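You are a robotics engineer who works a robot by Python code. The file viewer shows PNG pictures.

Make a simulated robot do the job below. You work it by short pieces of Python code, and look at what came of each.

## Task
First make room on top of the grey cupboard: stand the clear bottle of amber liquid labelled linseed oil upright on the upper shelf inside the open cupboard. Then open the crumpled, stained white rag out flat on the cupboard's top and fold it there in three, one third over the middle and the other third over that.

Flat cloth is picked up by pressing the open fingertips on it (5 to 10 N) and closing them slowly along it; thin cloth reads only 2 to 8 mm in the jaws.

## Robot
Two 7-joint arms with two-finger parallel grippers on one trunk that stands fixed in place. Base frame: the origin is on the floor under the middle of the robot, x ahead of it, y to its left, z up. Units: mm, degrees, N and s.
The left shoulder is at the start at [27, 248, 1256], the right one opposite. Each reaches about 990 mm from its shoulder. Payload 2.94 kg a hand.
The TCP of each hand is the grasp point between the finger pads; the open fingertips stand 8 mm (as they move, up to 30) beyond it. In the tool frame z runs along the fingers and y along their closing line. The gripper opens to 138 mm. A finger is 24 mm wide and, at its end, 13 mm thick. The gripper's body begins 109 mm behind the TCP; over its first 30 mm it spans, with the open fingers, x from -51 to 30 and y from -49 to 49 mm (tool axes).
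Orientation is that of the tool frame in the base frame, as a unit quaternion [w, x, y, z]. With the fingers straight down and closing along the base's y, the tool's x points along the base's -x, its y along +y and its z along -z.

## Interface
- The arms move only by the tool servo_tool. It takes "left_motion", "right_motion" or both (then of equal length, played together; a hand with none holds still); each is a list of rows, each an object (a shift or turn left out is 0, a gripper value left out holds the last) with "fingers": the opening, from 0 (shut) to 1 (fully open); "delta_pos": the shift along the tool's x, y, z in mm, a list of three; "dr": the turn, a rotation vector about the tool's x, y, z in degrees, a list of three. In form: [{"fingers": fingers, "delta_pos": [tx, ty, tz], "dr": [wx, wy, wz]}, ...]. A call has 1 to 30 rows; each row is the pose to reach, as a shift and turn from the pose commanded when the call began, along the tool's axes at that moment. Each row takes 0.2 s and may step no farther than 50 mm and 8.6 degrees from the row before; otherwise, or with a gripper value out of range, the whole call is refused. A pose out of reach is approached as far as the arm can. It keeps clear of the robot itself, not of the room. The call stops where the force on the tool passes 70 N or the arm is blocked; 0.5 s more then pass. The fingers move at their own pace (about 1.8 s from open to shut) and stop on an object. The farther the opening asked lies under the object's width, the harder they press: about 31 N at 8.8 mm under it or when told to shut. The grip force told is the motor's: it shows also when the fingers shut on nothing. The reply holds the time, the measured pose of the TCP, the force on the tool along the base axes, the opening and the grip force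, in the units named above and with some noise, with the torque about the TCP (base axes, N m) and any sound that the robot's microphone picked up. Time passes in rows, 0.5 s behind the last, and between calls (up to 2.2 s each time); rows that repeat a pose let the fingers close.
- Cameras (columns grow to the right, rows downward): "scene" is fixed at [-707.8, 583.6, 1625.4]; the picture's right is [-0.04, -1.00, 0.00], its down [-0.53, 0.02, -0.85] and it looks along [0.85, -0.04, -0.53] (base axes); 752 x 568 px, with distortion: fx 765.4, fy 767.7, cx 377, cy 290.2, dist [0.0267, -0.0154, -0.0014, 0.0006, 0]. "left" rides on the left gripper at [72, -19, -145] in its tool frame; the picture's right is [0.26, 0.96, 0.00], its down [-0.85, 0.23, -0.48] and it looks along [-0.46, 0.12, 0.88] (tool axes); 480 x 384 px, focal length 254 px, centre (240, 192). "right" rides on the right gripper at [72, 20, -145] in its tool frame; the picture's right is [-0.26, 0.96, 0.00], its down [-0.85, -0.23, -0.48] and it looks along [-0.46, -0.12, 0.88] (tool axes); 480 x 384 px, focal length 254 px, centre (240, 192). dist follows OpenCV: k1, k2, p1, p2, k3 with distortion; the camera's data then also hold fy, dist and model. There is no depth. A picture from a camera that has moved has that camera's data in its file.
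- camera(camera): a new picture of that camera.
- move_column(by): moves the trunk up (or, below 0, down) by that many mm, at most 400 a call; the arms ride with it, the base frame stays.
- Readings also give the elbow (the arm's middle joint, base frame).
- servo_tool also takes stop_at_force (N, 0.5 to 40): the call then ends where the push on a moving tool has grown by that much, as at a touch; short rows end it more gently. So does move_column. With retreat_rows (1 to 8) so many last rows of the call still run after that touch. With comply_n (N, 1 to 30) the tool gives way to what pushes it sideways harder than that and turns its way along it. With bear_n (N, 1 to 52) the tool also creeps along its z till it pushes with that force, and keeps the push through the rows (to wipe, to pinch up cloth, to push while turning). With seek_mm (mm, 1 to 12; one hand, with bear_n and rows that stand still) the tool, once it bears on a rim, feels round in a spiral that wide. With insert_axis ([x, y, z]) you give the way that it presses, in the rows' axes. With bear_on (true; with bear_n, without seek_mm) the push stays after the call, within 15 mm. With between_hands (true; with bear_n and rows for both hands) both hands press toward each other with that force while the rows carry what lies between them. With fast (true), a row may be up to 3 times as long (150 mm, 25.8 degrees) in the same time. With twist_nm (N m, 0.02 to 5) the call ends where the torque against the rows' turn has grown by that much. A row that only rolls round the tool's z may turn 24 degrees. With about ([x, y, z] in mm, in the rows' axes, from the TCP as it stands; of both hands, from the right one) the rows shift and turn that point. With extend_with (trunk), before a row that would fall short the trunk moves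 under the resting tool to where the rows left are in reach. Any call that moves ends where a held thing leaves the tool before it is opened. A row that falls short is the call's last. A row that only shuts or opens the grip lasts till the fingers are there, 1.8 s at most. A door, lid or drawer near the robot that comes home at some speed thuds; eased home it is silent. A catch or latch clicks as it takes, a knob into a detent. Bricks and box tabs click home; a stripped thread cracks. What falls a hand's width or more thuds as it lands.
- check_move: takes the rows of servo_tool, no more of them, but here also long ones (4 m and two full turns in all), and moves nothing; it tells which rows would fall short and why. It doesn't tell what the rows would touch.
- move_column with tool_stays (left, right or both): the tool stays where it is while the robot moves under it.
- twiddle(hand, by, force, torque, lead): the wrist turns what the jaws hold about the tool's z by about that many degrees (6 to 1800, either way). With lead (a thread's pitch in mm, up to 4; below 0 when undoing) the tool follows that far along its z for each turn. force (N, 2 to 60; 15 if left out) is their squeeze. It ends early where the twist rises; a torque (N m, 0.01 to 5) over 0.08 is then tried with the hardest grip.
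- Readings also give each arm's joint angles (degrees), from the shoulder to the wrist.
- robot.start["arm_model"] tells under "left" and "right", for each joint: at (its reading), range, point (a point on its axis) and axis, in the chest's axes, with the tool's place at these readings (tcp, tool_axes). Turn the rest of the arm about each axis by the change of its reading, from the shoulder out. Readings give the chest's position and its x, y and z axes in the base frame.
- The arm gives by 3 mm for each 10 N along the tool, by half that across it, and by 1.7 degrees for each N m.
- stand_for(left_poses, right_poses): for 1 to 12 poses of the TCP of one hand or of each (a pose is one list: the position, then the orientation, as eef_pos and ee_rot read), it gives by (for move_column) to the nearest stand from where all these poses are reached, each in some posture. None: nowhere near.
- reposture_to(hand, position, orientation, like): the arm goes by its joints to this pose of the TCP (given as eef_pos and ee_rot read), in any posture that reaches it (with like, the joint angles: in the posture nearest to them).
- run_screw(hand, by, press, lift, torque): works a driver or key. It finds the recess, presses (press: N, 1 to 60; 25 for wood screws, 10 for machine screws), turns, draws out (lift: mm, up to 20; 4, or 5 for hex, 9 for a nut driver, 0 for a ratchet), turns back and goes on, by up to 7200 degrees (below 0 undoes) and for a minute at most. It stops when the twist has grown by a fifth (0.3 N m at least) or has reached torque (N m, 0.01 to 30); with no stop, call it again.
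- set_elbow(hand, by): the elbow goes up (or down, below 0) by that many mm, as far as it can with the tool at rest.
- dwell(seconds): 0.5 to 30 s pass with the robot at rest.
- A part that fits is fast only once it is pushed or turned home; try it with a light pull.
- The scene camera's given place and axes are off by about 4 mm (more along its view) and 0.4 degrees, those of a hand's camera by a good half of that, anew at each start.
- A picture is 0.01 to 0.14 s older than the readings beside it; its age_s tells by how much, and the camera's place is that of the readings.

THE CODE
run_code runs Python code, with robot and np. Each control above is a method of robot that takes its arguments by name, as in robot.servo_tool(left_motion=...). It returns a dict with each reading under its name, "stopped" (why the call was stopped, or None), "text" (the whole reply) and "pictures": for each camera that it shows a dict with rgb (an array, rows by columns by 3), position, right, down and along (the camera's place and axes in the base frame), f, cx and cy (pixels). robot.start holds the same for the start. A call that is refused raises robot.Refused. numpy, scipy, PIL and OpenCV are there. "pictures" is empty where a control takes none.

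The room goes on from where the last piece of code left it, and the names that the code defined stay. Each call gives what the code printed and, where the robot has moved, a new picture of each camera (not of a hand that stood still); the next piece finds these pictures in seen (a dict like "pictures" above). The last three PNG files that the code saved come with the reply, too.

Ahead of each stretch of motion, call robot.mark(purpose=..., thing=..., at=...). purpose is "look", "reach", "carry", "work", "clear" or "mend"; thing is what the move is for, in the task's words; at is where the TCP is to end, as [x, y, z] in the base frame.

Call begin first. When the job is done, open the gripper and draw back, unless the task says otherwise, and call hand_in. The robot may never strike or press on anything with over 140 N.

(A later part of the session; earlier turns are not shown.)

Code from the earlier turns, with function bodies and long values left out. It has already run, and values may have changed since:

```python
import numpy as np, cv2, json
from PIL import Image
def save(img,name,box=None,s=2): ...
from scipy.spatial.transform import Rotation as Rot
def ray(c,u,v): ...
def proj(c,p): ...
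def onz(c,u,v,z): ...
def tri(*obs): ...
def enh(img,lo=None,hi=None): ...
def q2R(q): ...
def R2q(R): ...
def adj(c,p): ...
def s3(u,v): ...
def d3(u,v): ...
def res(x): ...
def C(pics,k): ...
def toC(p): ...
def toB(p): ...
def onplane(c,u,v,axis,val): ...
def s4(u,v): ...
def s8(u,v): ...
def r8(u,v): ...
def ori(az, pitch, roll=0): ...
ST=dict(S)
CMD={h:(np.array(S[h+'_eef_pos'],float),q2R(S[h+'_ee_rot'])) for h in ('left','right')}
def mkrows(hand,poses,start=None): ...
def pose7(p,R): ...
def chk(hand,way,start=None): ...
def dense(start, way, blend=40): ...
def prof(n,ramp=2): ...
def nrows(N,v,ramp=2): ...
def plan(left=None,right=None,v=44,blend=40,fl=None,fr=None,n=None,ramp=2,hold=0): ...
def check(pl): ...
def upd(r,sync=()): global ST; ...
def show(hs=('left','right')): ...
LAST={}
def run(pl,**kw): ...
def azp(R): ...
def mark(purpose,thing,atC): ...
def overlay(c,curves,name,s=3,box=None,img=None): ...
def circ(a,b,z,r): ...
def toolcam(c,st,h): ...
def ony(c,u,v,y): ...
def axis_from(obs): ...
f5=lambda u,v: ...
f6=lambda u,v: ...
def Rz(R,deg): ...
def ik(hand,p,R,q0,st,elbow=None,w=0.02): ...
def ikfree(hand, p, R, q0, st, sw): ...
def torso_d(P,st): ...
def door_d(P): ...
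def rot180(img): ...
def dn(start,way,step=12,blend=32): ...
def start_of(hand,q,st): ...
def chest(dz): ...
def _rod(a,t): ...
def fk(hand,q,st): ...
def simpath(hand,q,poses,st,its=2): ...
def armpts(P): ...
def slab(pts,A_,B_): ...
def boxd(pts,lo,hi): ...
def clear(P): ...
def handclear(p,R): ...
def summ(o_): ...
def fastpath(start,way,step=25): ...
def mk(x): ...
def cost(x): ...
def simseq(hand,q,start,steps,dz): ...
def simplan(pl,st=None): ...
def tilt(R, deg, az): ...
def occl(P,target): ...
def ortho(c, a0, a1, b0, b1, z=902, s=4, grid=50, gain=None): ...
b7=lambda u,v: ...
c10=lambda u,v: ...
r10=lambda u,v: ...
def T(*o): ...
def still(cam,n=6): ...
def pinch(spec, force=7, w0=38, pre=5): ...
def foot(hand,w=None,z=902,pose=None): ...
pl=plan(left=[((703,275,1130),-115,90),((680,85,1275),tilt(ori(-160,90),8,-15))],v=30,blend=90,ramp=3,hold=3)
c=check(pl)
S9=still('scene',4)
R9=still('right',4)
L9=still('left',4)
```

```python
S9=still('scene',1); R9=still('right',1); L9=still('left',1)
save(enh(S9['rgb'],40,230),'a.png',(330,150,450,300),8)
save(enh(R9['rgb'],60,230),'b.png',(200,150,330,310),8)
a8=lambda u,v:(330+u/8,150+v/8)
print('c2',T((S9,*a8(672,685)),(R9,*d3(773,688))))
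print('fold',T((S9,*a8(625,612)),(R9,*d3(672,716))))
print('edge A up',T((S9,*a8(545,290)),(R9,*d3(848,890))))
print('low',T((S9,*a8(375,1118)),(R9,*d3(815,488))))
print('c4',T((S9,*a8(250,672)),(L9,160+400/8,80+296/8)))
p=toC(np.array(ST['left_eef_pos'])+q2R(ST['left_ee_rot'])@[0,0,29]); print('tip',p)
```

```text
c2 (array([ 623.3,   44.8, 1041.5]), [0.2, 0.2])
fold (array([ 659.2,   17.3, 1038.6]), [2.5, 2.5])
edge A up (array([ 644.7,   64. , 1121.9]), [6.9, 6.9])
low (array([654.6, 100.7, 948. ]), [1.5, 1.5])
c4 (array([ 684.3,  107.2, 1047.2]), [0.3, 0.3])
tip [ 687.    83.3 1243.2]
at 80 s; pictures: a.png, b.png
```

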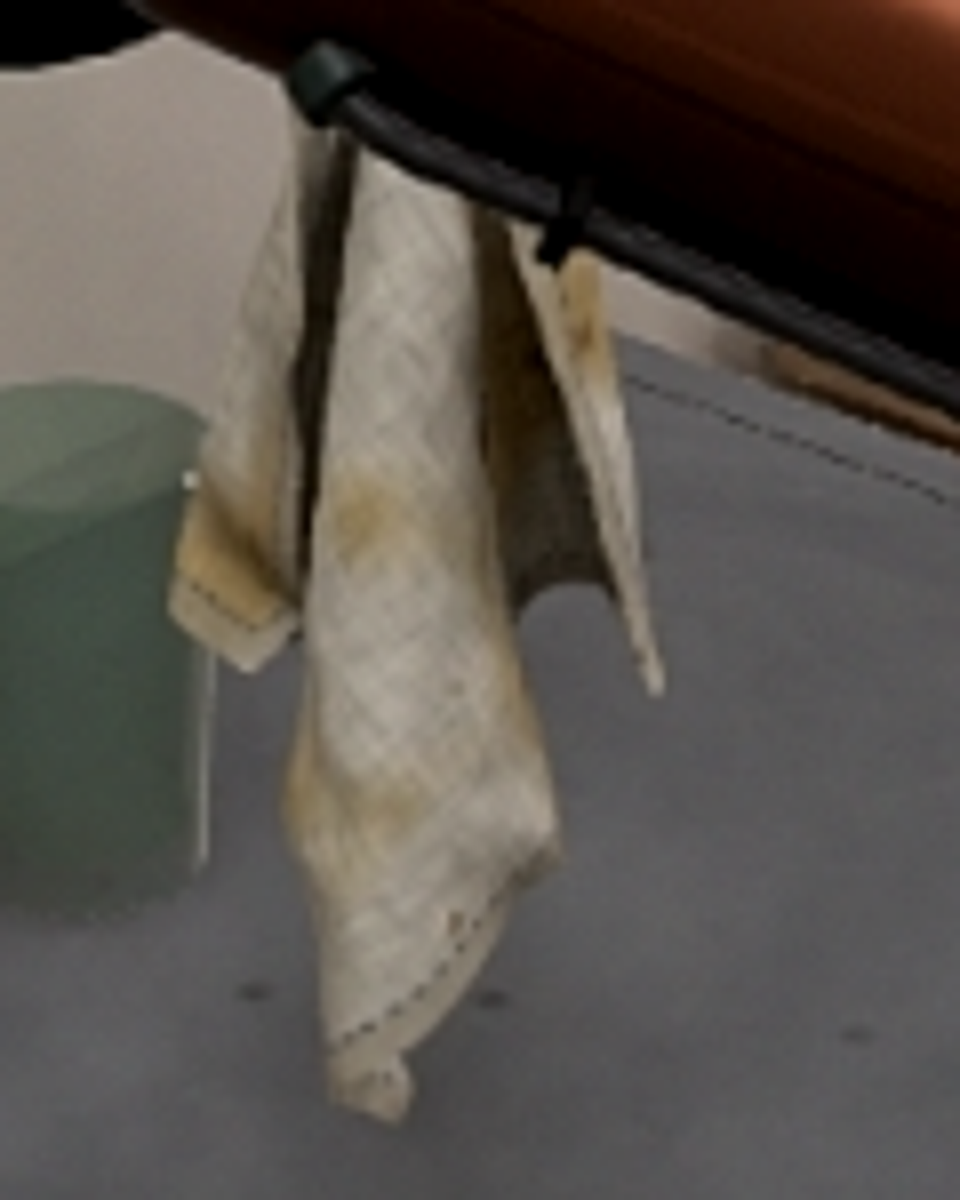

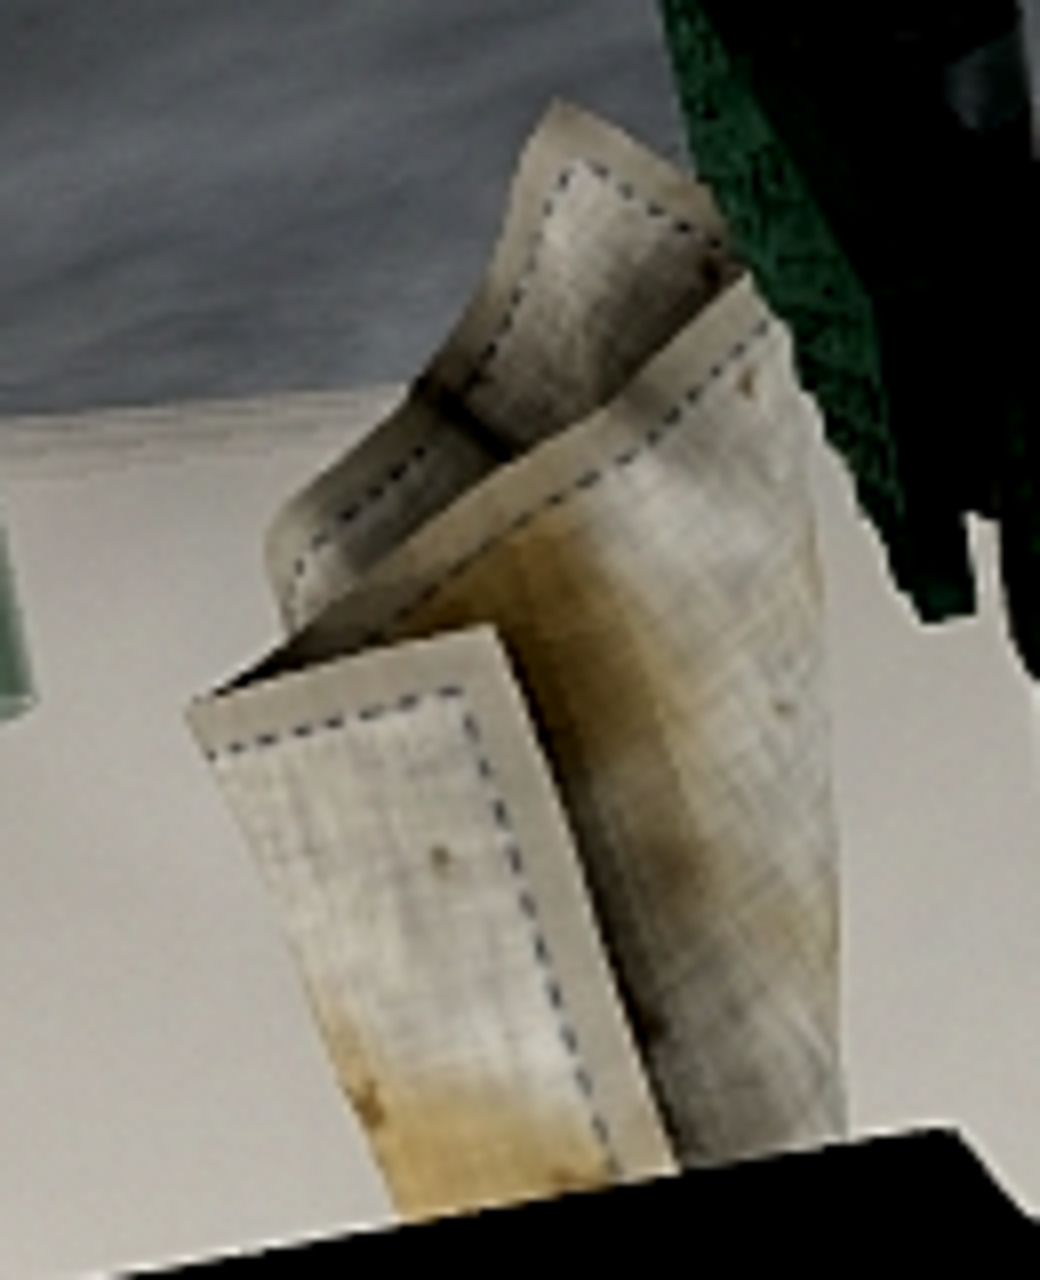

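```python
b8=lambda u,v:(200+u/8,150+v/8)
pts=dict(c2=T((S9,*a8(657,695)),(R9,*b8(494,625))),fold=T((S9,*a8(612,590)),(R9,*b8(186,708))),lobe=T((S9,*a8(560,855)),(R9,*b8(760,262))),mid=T((S9,*a8(512,630)),(R9,*b8(440,505))),low=T((S9,*a8(392,1122)),(R9,*b8(560,98))),stain=T((S9,*a8(583,340)),(R9,*b8(372,1110))))
tip=toC(np.array(ST['left_eef_pos'])+q2R(ST['left_ee_rot'])@[0,0,29])
for k,(p,e) in pts.items(): print(k,p,e,'turned',Rot.from_euler('z',55,degrees=True).apply(p-tip))
RL=Rz(CMD['left'][1],55)
for pt in (10,20,30):
    z_=toC(ori(15,pt)[:,2]); c2=np.array([672,8,1050.])
    pl=plan(left=[((680,85,1275),RL)],right=[(c2-110*z_,15,pt),(c2-10*z_,15,pt)],v=25); simplan(pl); print(check(pl))
```

```text
c2 [ 623.1   49.8 1040.9] [0.4, 0.4] turned [  -9.2  -71.6 -202.2]
fold [ 663.6   16.7 1039.6] [0.3, 0.3] turned [  41.1  -57.4 -203.5]
lobe [ 609.7   90.6 1009.7] [14.3, 14.3] turned [ -50.3  -59.2 -233.5]
mid [ 657.3   54.6 1029.4] [15.0, 15.0] turned [   6.5  -40.8 -213.8]
low [652.9  97.6 947.3] [0.7, 0.7] turned [ -31.3  -19.8 -295.9]
stain [ 660.3   32.1 1101.6] [1.4, 1.4] turned [  26.7  -51.3 -141.5]
left {'clear': 397, 'torso': 450, 'err': np.float64(0.0), 'q': array([ -32.6,  115. ,   63.1,  103.1,  112.2, -110.4,  -33.5]), 'elbow': array([ 475.1,  346.8, 1403.1])} hand 336
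right {'clear': 62, 'torso': 250, 'err': np.float64(203.3), 'q': array([  57.3,   -8.1,  -53.2,   80.6, -164. ,   38.2, -130.6]), 'elbow': array([ 151.5, -319.7, 1024.2])} hand 81
(15, 'right hand would fall short: row 9, 10, 11, 12, 13, 14, 15 (row 9: joint 5 at its end (1 is at the shoulder); short by 8.0 mm and 4.0 degrees; another posture of the arm reaches the last pose; with extend_with the robot looks for a place from which the rows are in reach)')
left {'clear': 397, 'torso': 450, 'err': np.float64(0.0), 'q': array([ -32.6,  115. ,   63.1,  103.1,  112.2, -110.4,  -33.5]), 'elbow': array([ 475.1,  346.8, 1403.1])} hand 336
right {'clear': 157, 'torso': 281, 'err': np.float64(0.0), 'q': array([  76.5,   -8.1,  -61.1,   77.3, -160.9,   45.7, -133.2]), 'elbow': array([ 205.7, -326.9, 1123.2])} hand 105
(15, 'every row is in reach')
left {'clear': 397, 'torso': 450, 'err': np.float64(0.0), 'q': array([ -32.6,  115. ,   63.1,  103.1,  112.2, -110.4,  -33.5]), 'elbow': array([ 475.1,  346.8, 1403.1])} hand 336
right {'clear': 207, 'torso': 277, 'err': np.float64(0.0), 'q': array([  83.5,   -9.1,  -59.9,   71.1, -145.9,   50.8, -140.1]), 'elbow': array([ 221.6, -317.2, 1162.4])} hand 106
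(15, 'every row is in reach')
at 83 s; pictures: scene
```

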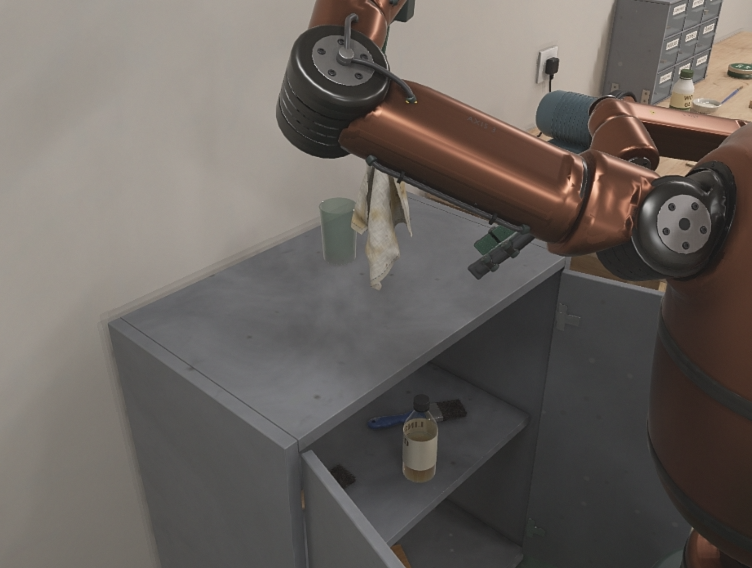

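```python
z_=toC(ori(15,27)[:,2]); c2=np.array([672,8,1052.])
mark('reach','white rag',c2)
pl=plan(left=[((680,85,1275),RL)],right=[(c2-115*z_,15,27)],v=20,fr=32/138,ramp=4); simplan(pl); c=check(pl); print(c)
if 'every row' in c[1]: r=run(pl)
```

```text
left {'clear': 397, 'torso': 450, 'err': np.float64(0.0), 'q': array([ -32.6,  115. ,   63.1,  103.1,  112.2, -110.4,  -33.5]), 'elbow': array([ 475.1,  346.8, 1403.1])} hand 336
right {'clear': 200, 'torso': 312, 'err': np.float64(0.0), 'q': array([  80.3,    1.4,  -58.3,   97.4, -149.6,   63.6, -131.9]), 'elbow': array([ 193.6, -383.6, 1157.4])} hand 103
(20, 'every row is in reach')
EXTRA ["left joints allow a turn about the tool's z of: [130.0, -200.0]", "right joints allow a turn about the tool's z of: [340.0, -150.0]"]
t 88.4 stopped None chest [  13.7  -12.4 1241.9] [-413.0, 322.0]
left C [ 683.    85.3 1272.2] cmd [ 680.   85. 1275.] (-105.3, 96.8, 4.4) F [-0.4  0.4 -0.8] w 3.0 grip 9.0 elbow [ 472.3  345.6 1411. ] q [-30.7, 115.6, 59.6, 103.0, 112.2, -109.1, -33.9]
right C [ 571.7  -19.2 1105.1] cmd [ 573.   -18.5 1104.2] (15.0, 27.1, 0.2) F [0.1 0.2 0.5] w 32.0 grip 0.1 elbow [ 188.6 -387.3 1158. ] q [80.0, 1.9, -58.5, 97.7, -149.4, 63.3, -131.8]
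at 89 s; pictures: scene, right, left
```

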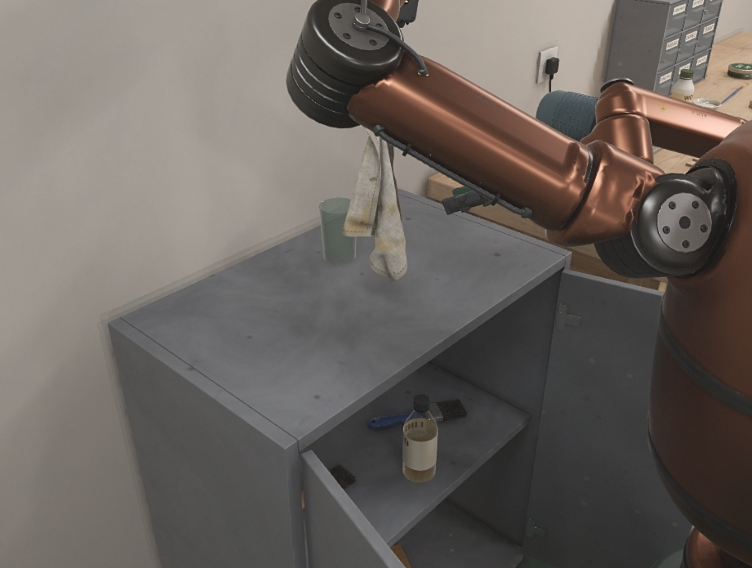

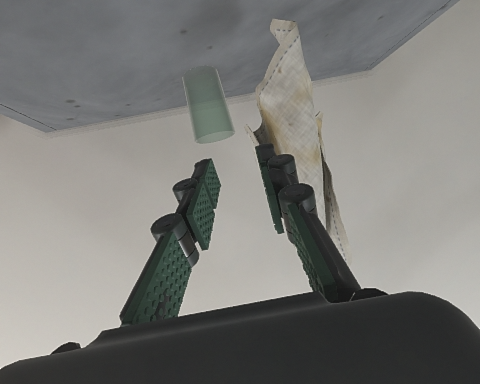

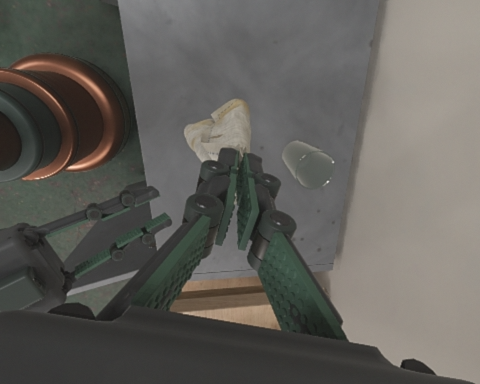

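```python
ims=[]
for i in range(3):
    R10=still('right',1); S10=still('scene',1)
    ims.append(np.concatenate([cv2.resize(enh(R10['rgb'],40,230)[80:200,220:320],None,fx=5,fy=5,interpolation=cv2.INTER_CUBIC),cv2.resize(enh(S10['rgb'],40,230)[170:290,335:435],None,fx=5,fy=5,interpolation=cv2.INTER_CUBIC)],0))
Image.fromarray(np.concatenate(ims,1)).save('a.png')
```

```text
at 92 s; pictures: a.png
```

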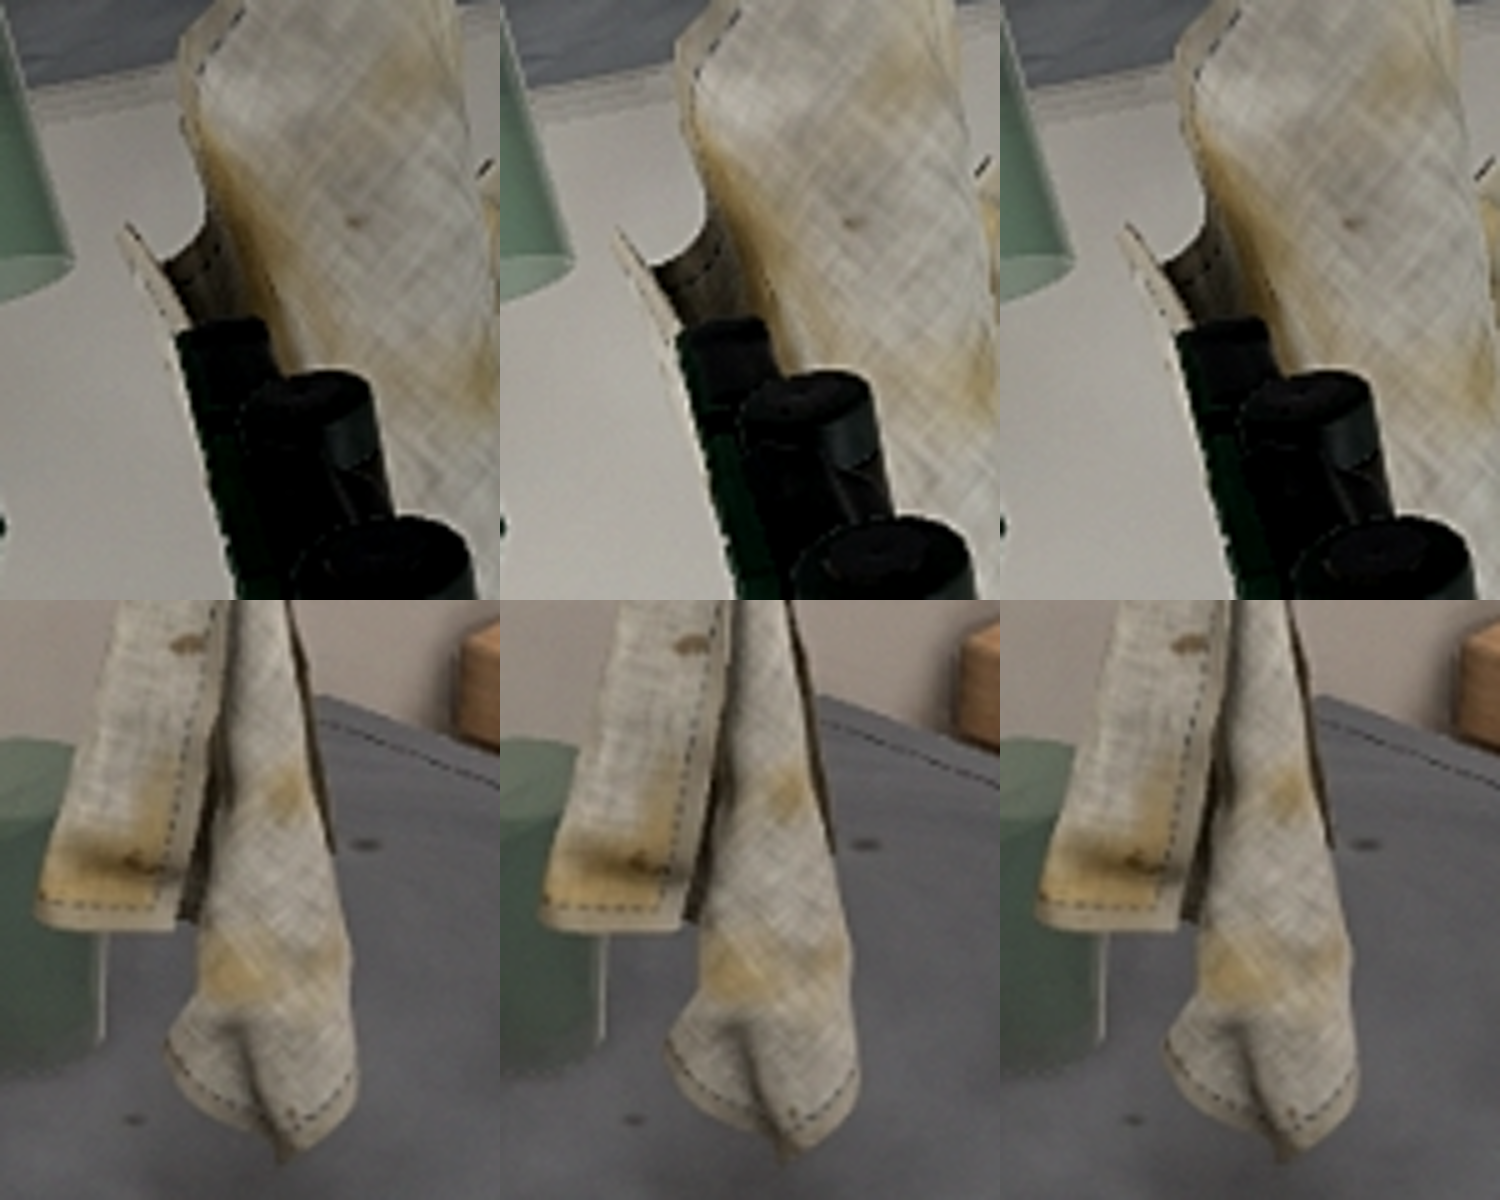

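```python
r5=lambda u,v:(220+u/5,80+v/5); s5=lambda u,v:(335+u/5,170+(v-600)/5)
c2,e=T((S10,*s5(334,853)),(R10,*r5(124,225))); print(c2,e)
print('edge A above',T((S10,*s5(313,745)),(R10,*r5(186,330))))
print('lobe',T((S10,*s5(352,965)),(R10,*r5(180,75))), 'low',T((S10,*s5(282,1165)),(R10,274,20)))
Rr=ori(15,27); z_=toC(Rr[:,2]); x_=toC(Rr[:,0]); y_=toC(Rr[:,1])
def pads(pC,R,w):
    out=[]
    for s_ in (-1,1):
        loc=np.array([[x,s_*w/2,z] for x,z in ((-12,29),(12,29),(12,-7),(-12,-7),(-12,29))]); out.append(toC(toB(pC)+loc@R.T))
        loc=np.array([[x,s_*(w/2+y),29] for x,y in ((-12,0),(12,0),(12,13),(-12,13),(-12,0))]); out.append(toC(toB(pC)+loc@R.T))
    return out
gC=c2+np.array([0,0,14.])+toC(ori(15,0)[:,2])*13-17*z_-3*y_
print(gC)
overlay(R10,pads(gC,Rr,30)+[c2],'a.png',8,(200,70,320,190))
overlay(S10,pads(gC,Rr,30)+[c2],'b.png',8,(345,170,445,290))
```

```text
[ 674.4   16.6 1041.6] [0.1, 0.1]
edge A above (array([ 680.3,   22.3, 1073. ]), [8.1, 8.1])
lobe (array([ 653.3,   31.5, 1016.3]), [3.9, 3.9]) low (array([652.9,  66.7, 949.4]), [0.7, 0.7])
[ 673.1   13.1 1063.3]
at 92 s; pictures: a.png, b.png
```

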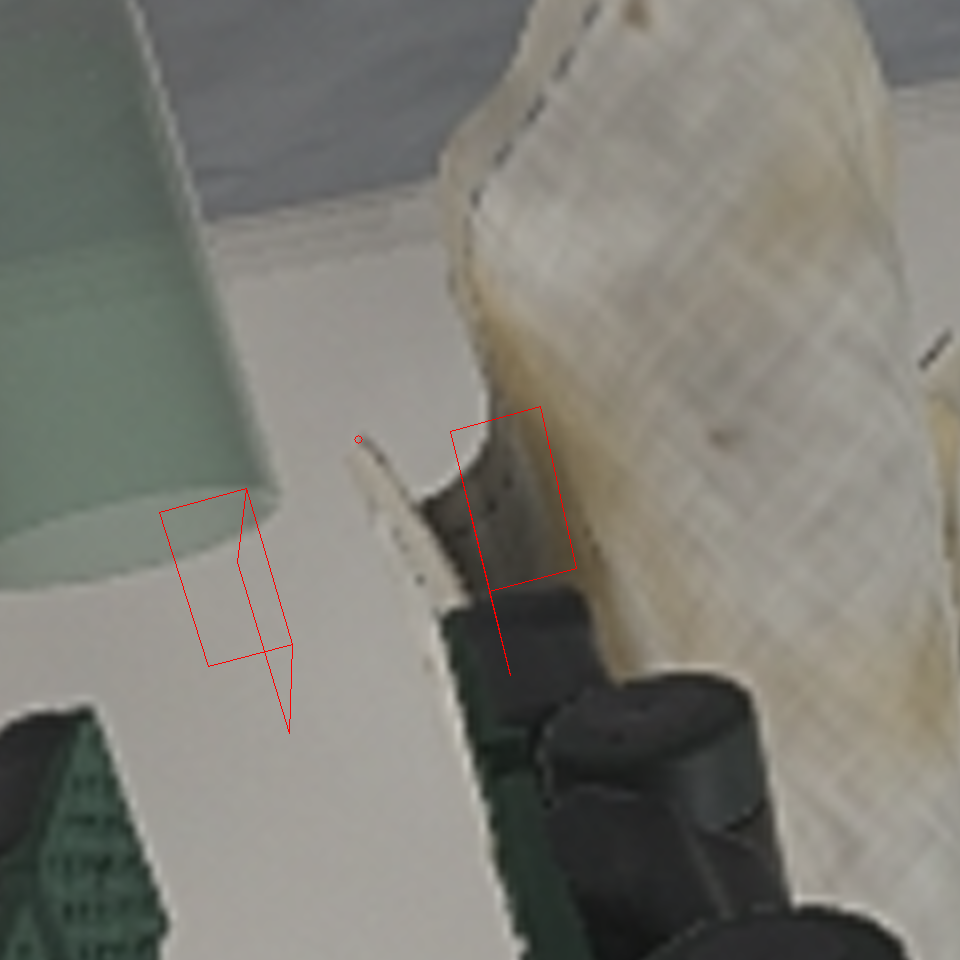

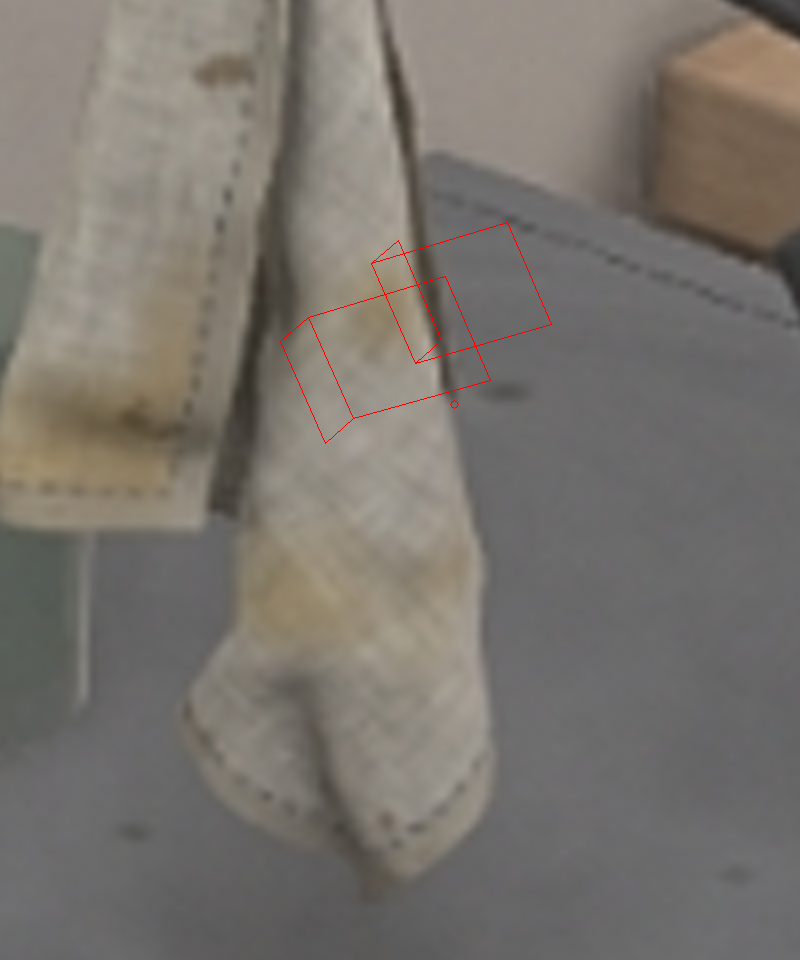

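```python
upd({},['right']); gC=gC-1*y_
mark('reach','white rag',gC)
pl=plan(right=[(gC-55*z_,15,27),(gC,15,27)],v=18,blend=20,fr=32/138,hold=1)
L=pl['right']; L+=[(L[-1][0],L[-1][1],0.0)]
c=check(pl); print(c)
if 'every row' in c[1]: r=run(pl)
```

```text
(11, 'every row is in reach')
EXTRA ["right joints allow a turn about the tool's z of: [80.0, -160.0]"]
t 96.4 stopped None chest [  12.4  -11.5 1243. ] [-413.0, 322.0]
right C [ 674.1   11.2 1063.1] cmd [ 673.4   12.1 1063.3] (14.5, 27.0, -0.3) F [ 0.8 -0.2  0. ] w 6.7 grip 31.5 elbow [ 223.2 -311.6 1176.3] q [85.3, -9.3, -62.2, 70.1, -148.6, 47.5, -135.3]
at 97 s; pictures: scene, right
```

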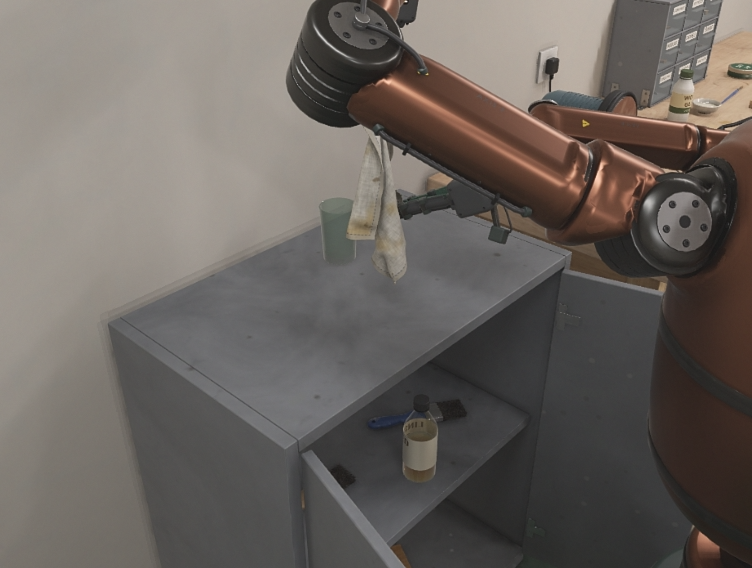

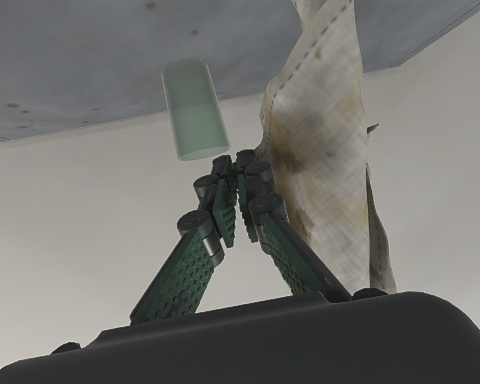

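```python
R11=still('right',3); S11=still('scene',2); L11=still('left',2)
save(enh(R11['rgb'],10,200),'a.png',(185,100,325,260),7)
save(enh(S11['rgb'],20,220),'b.png',(345,130,465,290),7)
save(enh(L11['rgb'],20,200),'c.png',(150,90,330,260),6)
```

```text
at 100 s; pictures: a.png, b.png, c.png
```

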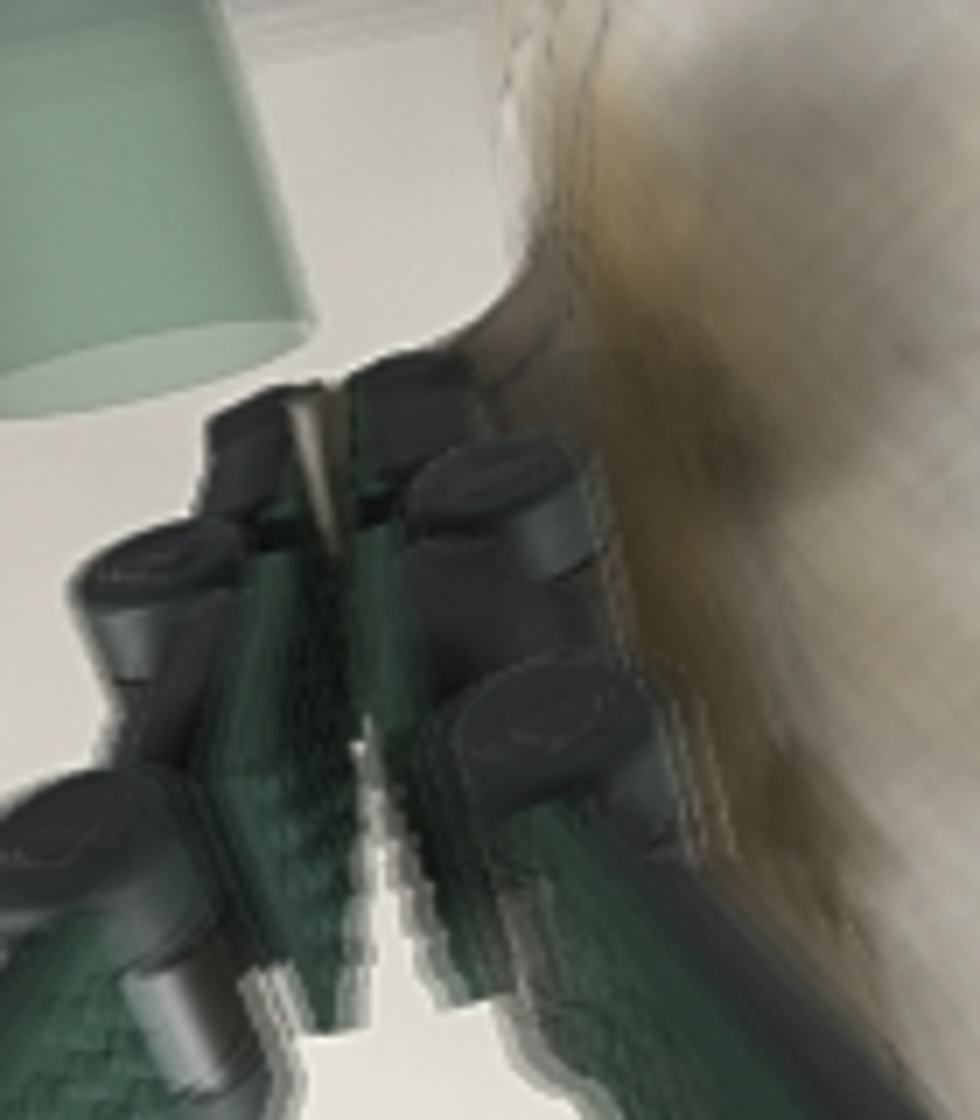

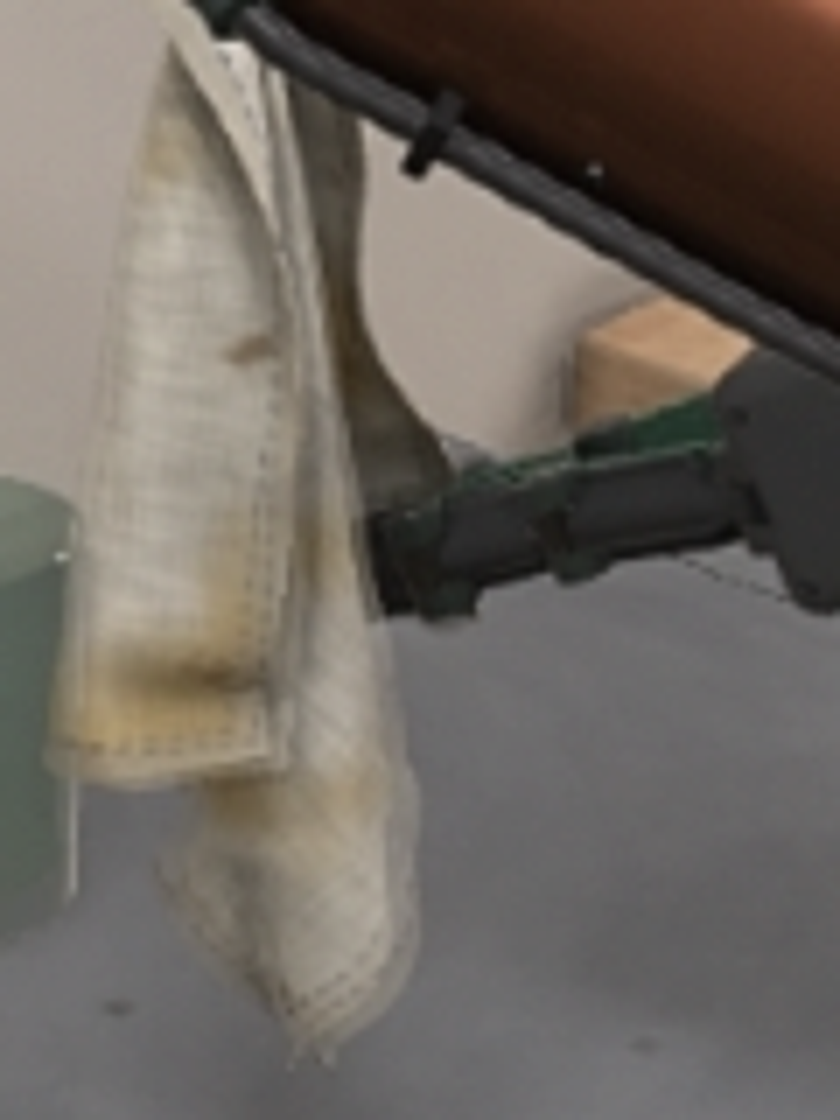

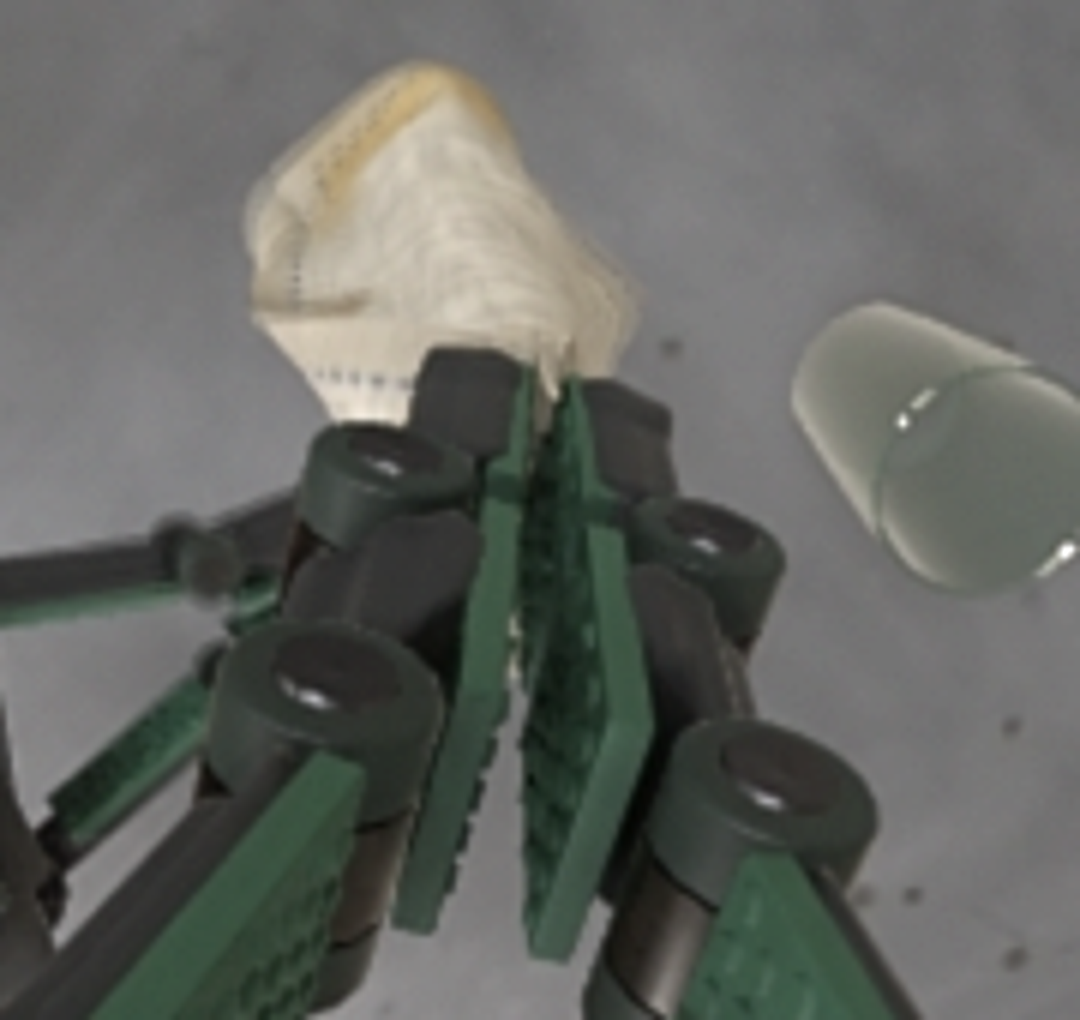

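```python
def gripdist(pl):
    return [round(float(np.linalg.norm((l[0]+l[1]@[-12,0,29])-(r_[0]+r_[1]@[-12,0,-1])))) for l,r_ in zip(pl['left'],pl['right'])]
RL2=tilt(ori(-180,90),12,0)
plS=plan(left=[((752,110,1172),RL2)],right=[((568,95,1172),15,48)],v=22,ramp=3)
simplan(plS); print(check(plS),gripdist(plS))
# whole sequence in the model
for h,way in (('left',[((752,110,1172),RL2),((752,40,1100),RL2),((752,-110,955),RL2),((752,-165,932),RL2)]),('right',[((568,95,1172),ori(15,48)),((568,25,1100),ori(10,55)),((568,-125,955),ori(5,62)),((568,-180,935),ori(0,62))])):
    o_=simpath(h,ST[h+'_joint angles'],fastpath(CMD[h],way,15),ST,its=3); print(h,summ(o_),occl(o_[-1][1],(660,-70,900)))
```

```text
left {'clear': 392, 'torso': 450, 'err': np.float64(0.0), 'q': array([ -37.9,  107.9,   52.4,  106. ,   99.4,  -90.4, -115.4]), 'elbow': array([ 469.8,  380.8, 1367. ])} hand 238
right {'clear': 217, 'torso': 241, 'err': np.float64(0.0), 'q': array([ 104.5,  -14.9,  -48.7,   69.4, -125.1,   77.6, -138.9]), 'elbow': array([ 245.1, -249.3, 1280.4])} hand 142
(23, 'every row is in reach') [179, 174, 166, 156, 147, 139, 131, 125, 119, 116, 113, 113, 114, 117, 121, 127, 134, 142, 150, 160, 167, 173, 175]
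left {'clear': 230, 'torso': 413, 'err': np.float64(65.4), 'q': array([-66. , 147. ,  44.9, 100.9,  97.1, -43.3, -88.5]), 'elbow': array([ 530.3,  150.5, 1404.1])} 153
right {'clear': 198, 'torso': 241, 'err': np.float64(0.0), 'q': array([  78.7,    4.9,  -63.6,   72.9, -125.8,   72.8, -144.5]), 'elbow': array([ 178.2, -401. , 1154.6])} 237
at 103 s; pictures: scene
```

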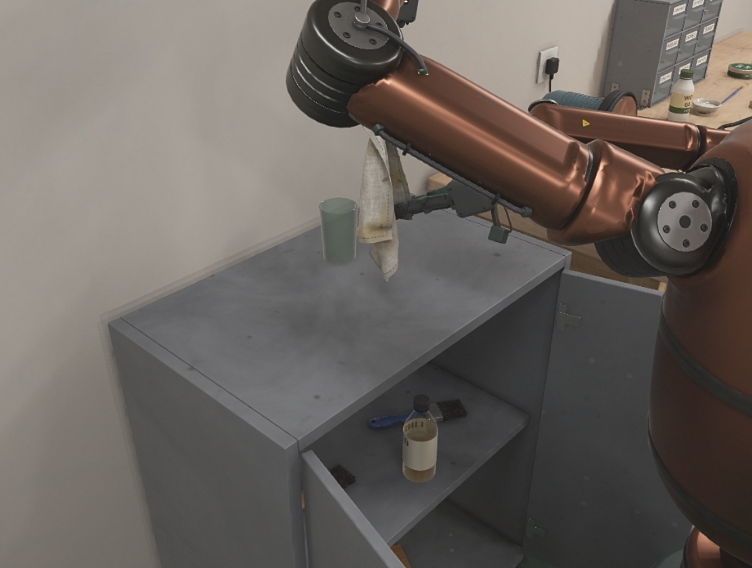

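```python
def reach(hand,q,start,way,st):
    o_=simpath(hand,q,fastpath(start,way,20),st,its=3); return o_
for dz in (-12,-80,-150):
    st=chest(dz); print('dz',dz)
    qL=reach('left',ST['left_joint angles'],start_of('left',ST['left_joint angles'],st),[((752,110,1172),RL2)],st)[-1][0]
    for lean,laz in ((0,0),(15,-30),(25,-45),(25,-90),(35,-60)):
        R=tilt(ori(-180,90),lean,laz); res_=[]
        for b in (-40,-80,-120,-160,-200):
            o_=reach('left',qL,start_of('left',qL,st),[((765,b+60,960),R),((765,b,930),R)],st); s=summ(o_); res_.append((b,round(s['err']),round(s['q'][0]),round(s['q'][1])))
        print('  L',lean,laz,res_)
    qR=reach('right',ST['right_joint angles'],start_of('right',ST['right_joint angles'],st),[((568,0,1100),ori(15,48))],st)[-1][0]
    for az,pt in ((0,45),(0,60),(15,45),(15,60),(15,75),(30,60)):
        res_=[]
        for b in (40,80,120,160):
            o_=reach('right',qR,start_of('right',qR,st),[((548,b,980),ori(az,pt)),((548,b,928),ori(az,pt))],st); s=summ(o_); res_.append((b,round(s['err']),s['torso'],round(s['q'][1])))
        print('  R',az,pt,res_)
```

```text
dz -12
  L 0 0 [(-40, 12, -66, 147), (-80, 36, -66, 147), (-120, 62, -66, 147), (-160, 90, -66, 147), (-200, 119, -66, 147)]
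  L 15 -30 [(-40, 0, -66, 137), (-80, 0, -66, 143), (-120, 13, -66, 147), (-160, 42, -66, 147), (-200, 74, -66, 147)]
  L 25 -45 [(-40, 0, -65, 130), (-80, 0, -66, 136), (-120, 0, -66, 143), (-160, 12, -66, 147), (-200, 42, -66, 147)]
  L 25 -90 [(-40, 0, -66, 139), (-80, 3, -66, 145), (-120, 20, -66, 147), (-160, 38, -66, 147), (-200, 62, -66, 147)]
  L 35 -60 [(-40, 0, -66, 126), (-80, 16, -66, 133), (-120, 29, -66, 138), (-160, 39, -66, 143), (-200, 26, -66, 147)]
  R 0 45 [(40, 0, 257, -15), (80, 0, 236, -20), (120, 54, 181, -23), (160, 139, 167, -23)]
  R 0 60 [(40, 0, 244, -18), (80, 0, 224, -23), (120, 78, 165, -23), (160, 121, 167, -23)]
  R 15 45 [(40, 0, 277, -9), (80, 0, 258, -14), (120, 0, 238, -20), (160, 50, 206, -23)]
  R 15 60 [(40, 0, 259, -14), (80, 0, 239, -20), (120, 0, 212, -23), (160, 78, 169, -23)]
  R 15 75 [(40, 0, 228, -22), (80, 39, 191, -23), (120, 85, 176, -23), (160, 245, 122, -23)]
  R 30 60 [(40, 0, 267, -12), (80, 0, 249, -17), (120, 0, 229, -22), (160, 62, 190, -23)]
dz -80
  L 0 0 [(-40, 0, -62, 138), (-80, 0, -64, 143), (-120, 6, -66, 147), (-160, 35, -66, 147), (-200, 66, -66, 147)]
  L 15 -30 [(-40, 0, -54, 128), (-80, 0, -58, 134), (-120, 0, -60, 140), (-160, 0, -62, 145), (-200, 15, -66, 147)]
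  L 25 -45 [(-40, 0, -49, 121), (-80, 0, -54, 127), (-120, 0, -58, 133), (-160, 0, -60, 139), (-200, 0, -62, 144)]
  L 25 -90 [(-40, 0, -55, 126), (-80, 0, -60, 131), (-120, 0, -64, 135), (-160, 0, -66, 140), (-200, 0, -66, 147)]
  L 35 -60 [(-40, 0, -39, 115), (-80, 0, -50, 122), (-120, 0, -56, 128), (-160, 0, -60, 133), (-200, 0, -63, 138)]
  R 0 45 [(40, 0, 258, -13), (80, 0, 238, -19), (120, 0, 211, -23), (160, 88, 128, -23)]
  R 0 60 [(40, 0, 244, -16), (80, 0, 224, -22), (120, 0, 185, -23), (160, 90, 118, -23)]
  R 15 45 [(40, 0, 279, -8), (80, 0, 260, -13), (120, 0, 240, -19), (160, 0, 217, -23)]
  R 15 60 [(40, 0, 259, -13), (80, 0, 239, -18), (120, 0, 218, -23), (160, 19, 148, -23)]
  R 15 75 [(40, 0, 229, -20), (80, 0, 207, -23), (120, 54, 150, -23), (160, 228, 130, -23)]
  R 30 60 [(40, 0, 268, -11), (80, 0, 250, -16), (120, 0, 230, -21), (160, 0, 208, -23)]
dz -150
  L 0 0 [(-40, 0, -50, 130), (-80, 0, -53, 136), (-120, 0, -55, 141), (-160, 0, -58, 147), (-200, 17, -66, 147)]
  L 15 -30 [(-40, 0, -42, 119), (-80, 0, -46, 126), (-120, 0, -49, 132), (-160, 0, -52, 138), (-200, 0, -54, 144)]
  L 25 -45 [(-40, 0, -36, 110), (-80, 0, -41, 118), (-120, 0, -45, 124), (-160, 0, -49, 131), (-200, 0, -52, 137)]
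  L 25 -90 [(-40, 0, -38, 116), (-80, 0, -44, 122), (-120, 0, -49, 127), (-160, 0, -53, 133), (-200, 0, -57, 138)]
  L 35 -60 [(-40, 0, -27, 98), (-80, 0, -33, 109), (-120, 0, -40, 117), (-160, 0, -46, 124), (-200, 0, -50, 130)]
  R 0 45 [(40, 0, 249, -12), (80, 0, 228, -18), (120, 0, 206, -23), (160, 0, 159, -23)]
  R 0 60 [(40, 0, 235, -15), (80, 0, 213, -21), (120, 0, 189, -23), (160, 0, 128, -23)]
  R 15 45 [(40, 0, 269, -7), (80, 0, 252, -12), (120, 0, 231, -18), (160, 0, 209, -23)]
  R 15 60 [(40, 0, 250, -12), (80, 0, 230, -17), (120, 0, 208, -22), (160, 0, 182, -23)]
  R 15 75 [(40, 0, 219, -19), (80, 0, 196, -23), (120, 0, 165, -23), (160, 61, 96, -23)]
  R 30 60 [(40, 0, 260, -10), (80, 0, 241, -15), (120, 0, 221, -20), (160, 0, 199, -23)]
at 103 s; pictures: none, as the robot has not moved
```

```python
RL2=tilt(ori(-180,90),14,-10)
for bL,az,pt in ((140,22,45),(150,25,42),(130,20,48)):
    plS=plan(left=[((751,bL,1246),RL2)],right=[((569,bL-15,1246),az,pt)],v=22,ramp=3)
    print(check(plS),max(gripdist(plS)),gripdist(plS)[-1])
    RL3=tilt(ori(-180,90),16,-20)
    for h,way in (('left',[((751,bL-10,1135),RL2),((751,-50,965),RL3),((751,-110,932),RL3)]),('right',[((569,bL-25,1135),ori(az,pt)),((569,-65,965),ori(8,58)),((569,-128,932),ori(5,60))])):
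        out,_=simseq(h,ST[h+'_joint angles'],CMD[h],[('mv',[(toC(plS[h][-1][0]),plS[h][-1][1])]),('col',-80),('mv',way)],-12)
        for o_ in out: print('   ',h,summ(o_))
```

```text
(23, 'every row is in reach') 179 175
    left {'clear': 380, 'torso': 451, 'err': np.float64(0.0), 'q': array([ -30.9,  104.5,   58.4,  102.3,   99.6, -101.4, -119.4]), 'elbow': array([ 465.5,  393. , 1354.3])}
    left {'clear': 281, 'torso': 464, 'err': np.float64(0.0), 'q': array([ -28.8,  100.9,   62. ,  104.8,   98.5, -104.9, -118.7]), 'elbow': array([ 475.5,  390.7, 1256.1])}
    left {'clear': 204, 'torso': 421, 'err': np.float64(0.0), 'q': array([-54.4, 137.6,  43. , 106.6,  96.9, -49.2, -91. ]), 'elbow': array([ 532. ,  195.4, 1342.3])}
    right {'clear': 235, 'torso': 230, 'err': np.float64(0.0), 'q': array([ 111.7,  -14.7,  -42.7,   64.7, -119.2,   75.2, -147. ]), 'elbow': array([ 244.3, -234.5, 1319.4])}
    right {'clear': 296, 'torso': 225, 'err': np.float64(0.0), 'q': array([ 114.4,  -14.9,  -42.5,   66.3, -120.3,   76.6, -144.9]), 'elbow': array([ 257.3, -240.8, 1238.3])}
    right {'clear': 157, 'torso': 229, 'err': np.float64(0.0), 'q': array([  87.9,    3.6,  -60.3,   78.6, -122.8,   78. , -141.7]), 'elbow': array([ 211.9, -397.9, 1112.2])}
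(23, 'every row is in reach') 179 176
    left {'clear': 374, 'torso': 451, 'err': np.float64(0.0), 'q': array([ -30.4,  103.3,   58.7,  102.3,   99. , -102.5, -120.3]), 'elbow': array([ 463.9,  397.6, 1347.9])}
    left {'clear': 276, 'torso': 465, 'err': np.float64(0.0), 'q': array([ -28.4,   99.7,   62.5,  104.8,   97.8, -106. , -119.7]), 'elbow': array([ 473.7,  394.9, 1249.9])}
    left {'clear': 204, 'torso': 421, 'err': np.float64(0.0), 'q': array([-54. , 137.8,  42.4, 106.6,  97.2, -49. , -91. ]), 'elbow': array([ 531.5,  194.4, 1343.5])}
    right {'clear': 235, 'torso': 234, 'err': np.float64(0.0), 'q': array([ 110.1,  -14.3,  -43.7,   67. , -119.8,   71.7, -148. ]), 'elbow': array([ 244.7, -240.7, 1312. ])}
    right {'clear': 287, 'torso': 228, 'err': np.float64(0.0), 'q': array([ 112.9,  -14.5,  -43.4,   68.6, -121. ,   73.1, -145.9]), 'elbow': array([ 257.9, -246.8, 1231. ])}
    right {'clear': 159, 'torso': 233, 'err': np.float64(0.0), 'q': array([  88.3,    3.7,  -60.8,   78.5, -122.3,   77.6, -141.5]), 'elbow': array([ 212.1, -398.5, 1114.5])}
(23, 'every row is in reach') 179 174
    left {'clear': 386, 'torso': 451, 'err': np.float64(0.0), 'q': array([ -31.5,  105.8,   58.1,  102.2,  100.3, -100.3, -118.6]), 'elbow': array([ 467.1,  388. , 1360.7])}
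    left {'clear': 287, 'torso': 463, 'err': np.float64(0.0), 'q': array([ -29.2,  102.2,   61.7,  104.8,   99.1, -103.9, -117.8]), 'elbow': array([ 477.3,  386.3, 1262.3])}
    left {'clear': 204, 'torso': 422, 'err': np.float64(0.0), 'q': array([-54.9, 137.4,  43.6, 106.6,  96.7, -49.6, -90.9]), 'elbow': array([ 532.5,  196.5, 1340.9])}
    right {'clear': 236, 'torso': 227, 'err': np.float64(0.0), 'q': array([ 113. ,  -14.9,  -42. ,   62.2, -117.8,   78.1, -147.2]), 'elbow': array([ 243.6, -230. , 1326. ])}
    right {'clear': 303, 'torso': 222, 'err': np.float64(0.0), 'q': array([ 115.7,  -15. ,  -41.7,   63.9, -118.8,   79.4, -145.1]), 'elbow': array([ 256.5, -236.7, 1244.9])}
    right {'clear': 155, 'torso': 227, 'err': np.float64(0.0), 'q': array([  87.8,    3.5,  -60.2,   78.6, -122.9,   78.2, -141.8]), 'elbow': array([ 211.8, -397.7, 1111.2])}
at 107 s; pictures: scene
```

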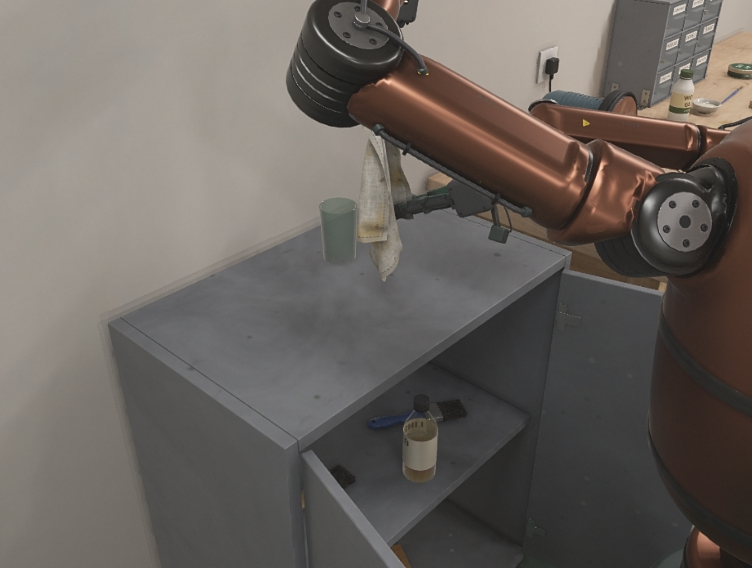

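```python
upd({},['left','right'])
mark('work','white rag',(751,145,1246))
plS=plan(left=[((751,145,1246),RL2)],right=[((569,130,1246),24,43)],v=22,ramp=3,hold=2)
c=check(plS); print(c,gripdist(plS))
if 'every row' in c[1]: r=run(plS)
```

```text
(25, 'every row is in reach') [177, 172, 164, 155, 146, 138, 130, 124, 119, 116, 114, 113, 114, 117, 122, 127, 134, 142, 151, 160, 168, 173, 176, 176, 176]
EXTRA ["left joints allow a turn about the tool's z of: [50.0, -290.0]", "right joints allow a turn about the tool's z of: [320.0, -30.0]"]
t 112.8 stopped None chest [  13.3  -12.4 1241.8] [-413.0, 322.0]
left C [ 749.2  143.8 1246.4] cmd [ 751.  145. 1246.] (179.9, 103.8, 2.6) F [0.  0.1 0.6] w 3.3 grip 9.7 elbow [ 461.   394.6 1350. ] q [-33.1, 104.0, 60.9, 102.3, 99.5, -101.7, -119.6]
right C [ 567.8  128.1 1247.7] cmd [ 569.  130. 1246.] (24.4, 42.8, 0.2) F [ 0.7  0.8 -0.8] w 3.2 grip 24.9 elbow [ 242.6 -246.6 1324.6] q [111.9, -12.3, -45.8, 67.2, -116.4, 70.8, -146.7]
at 113 s; pictures: scene, right, left
```

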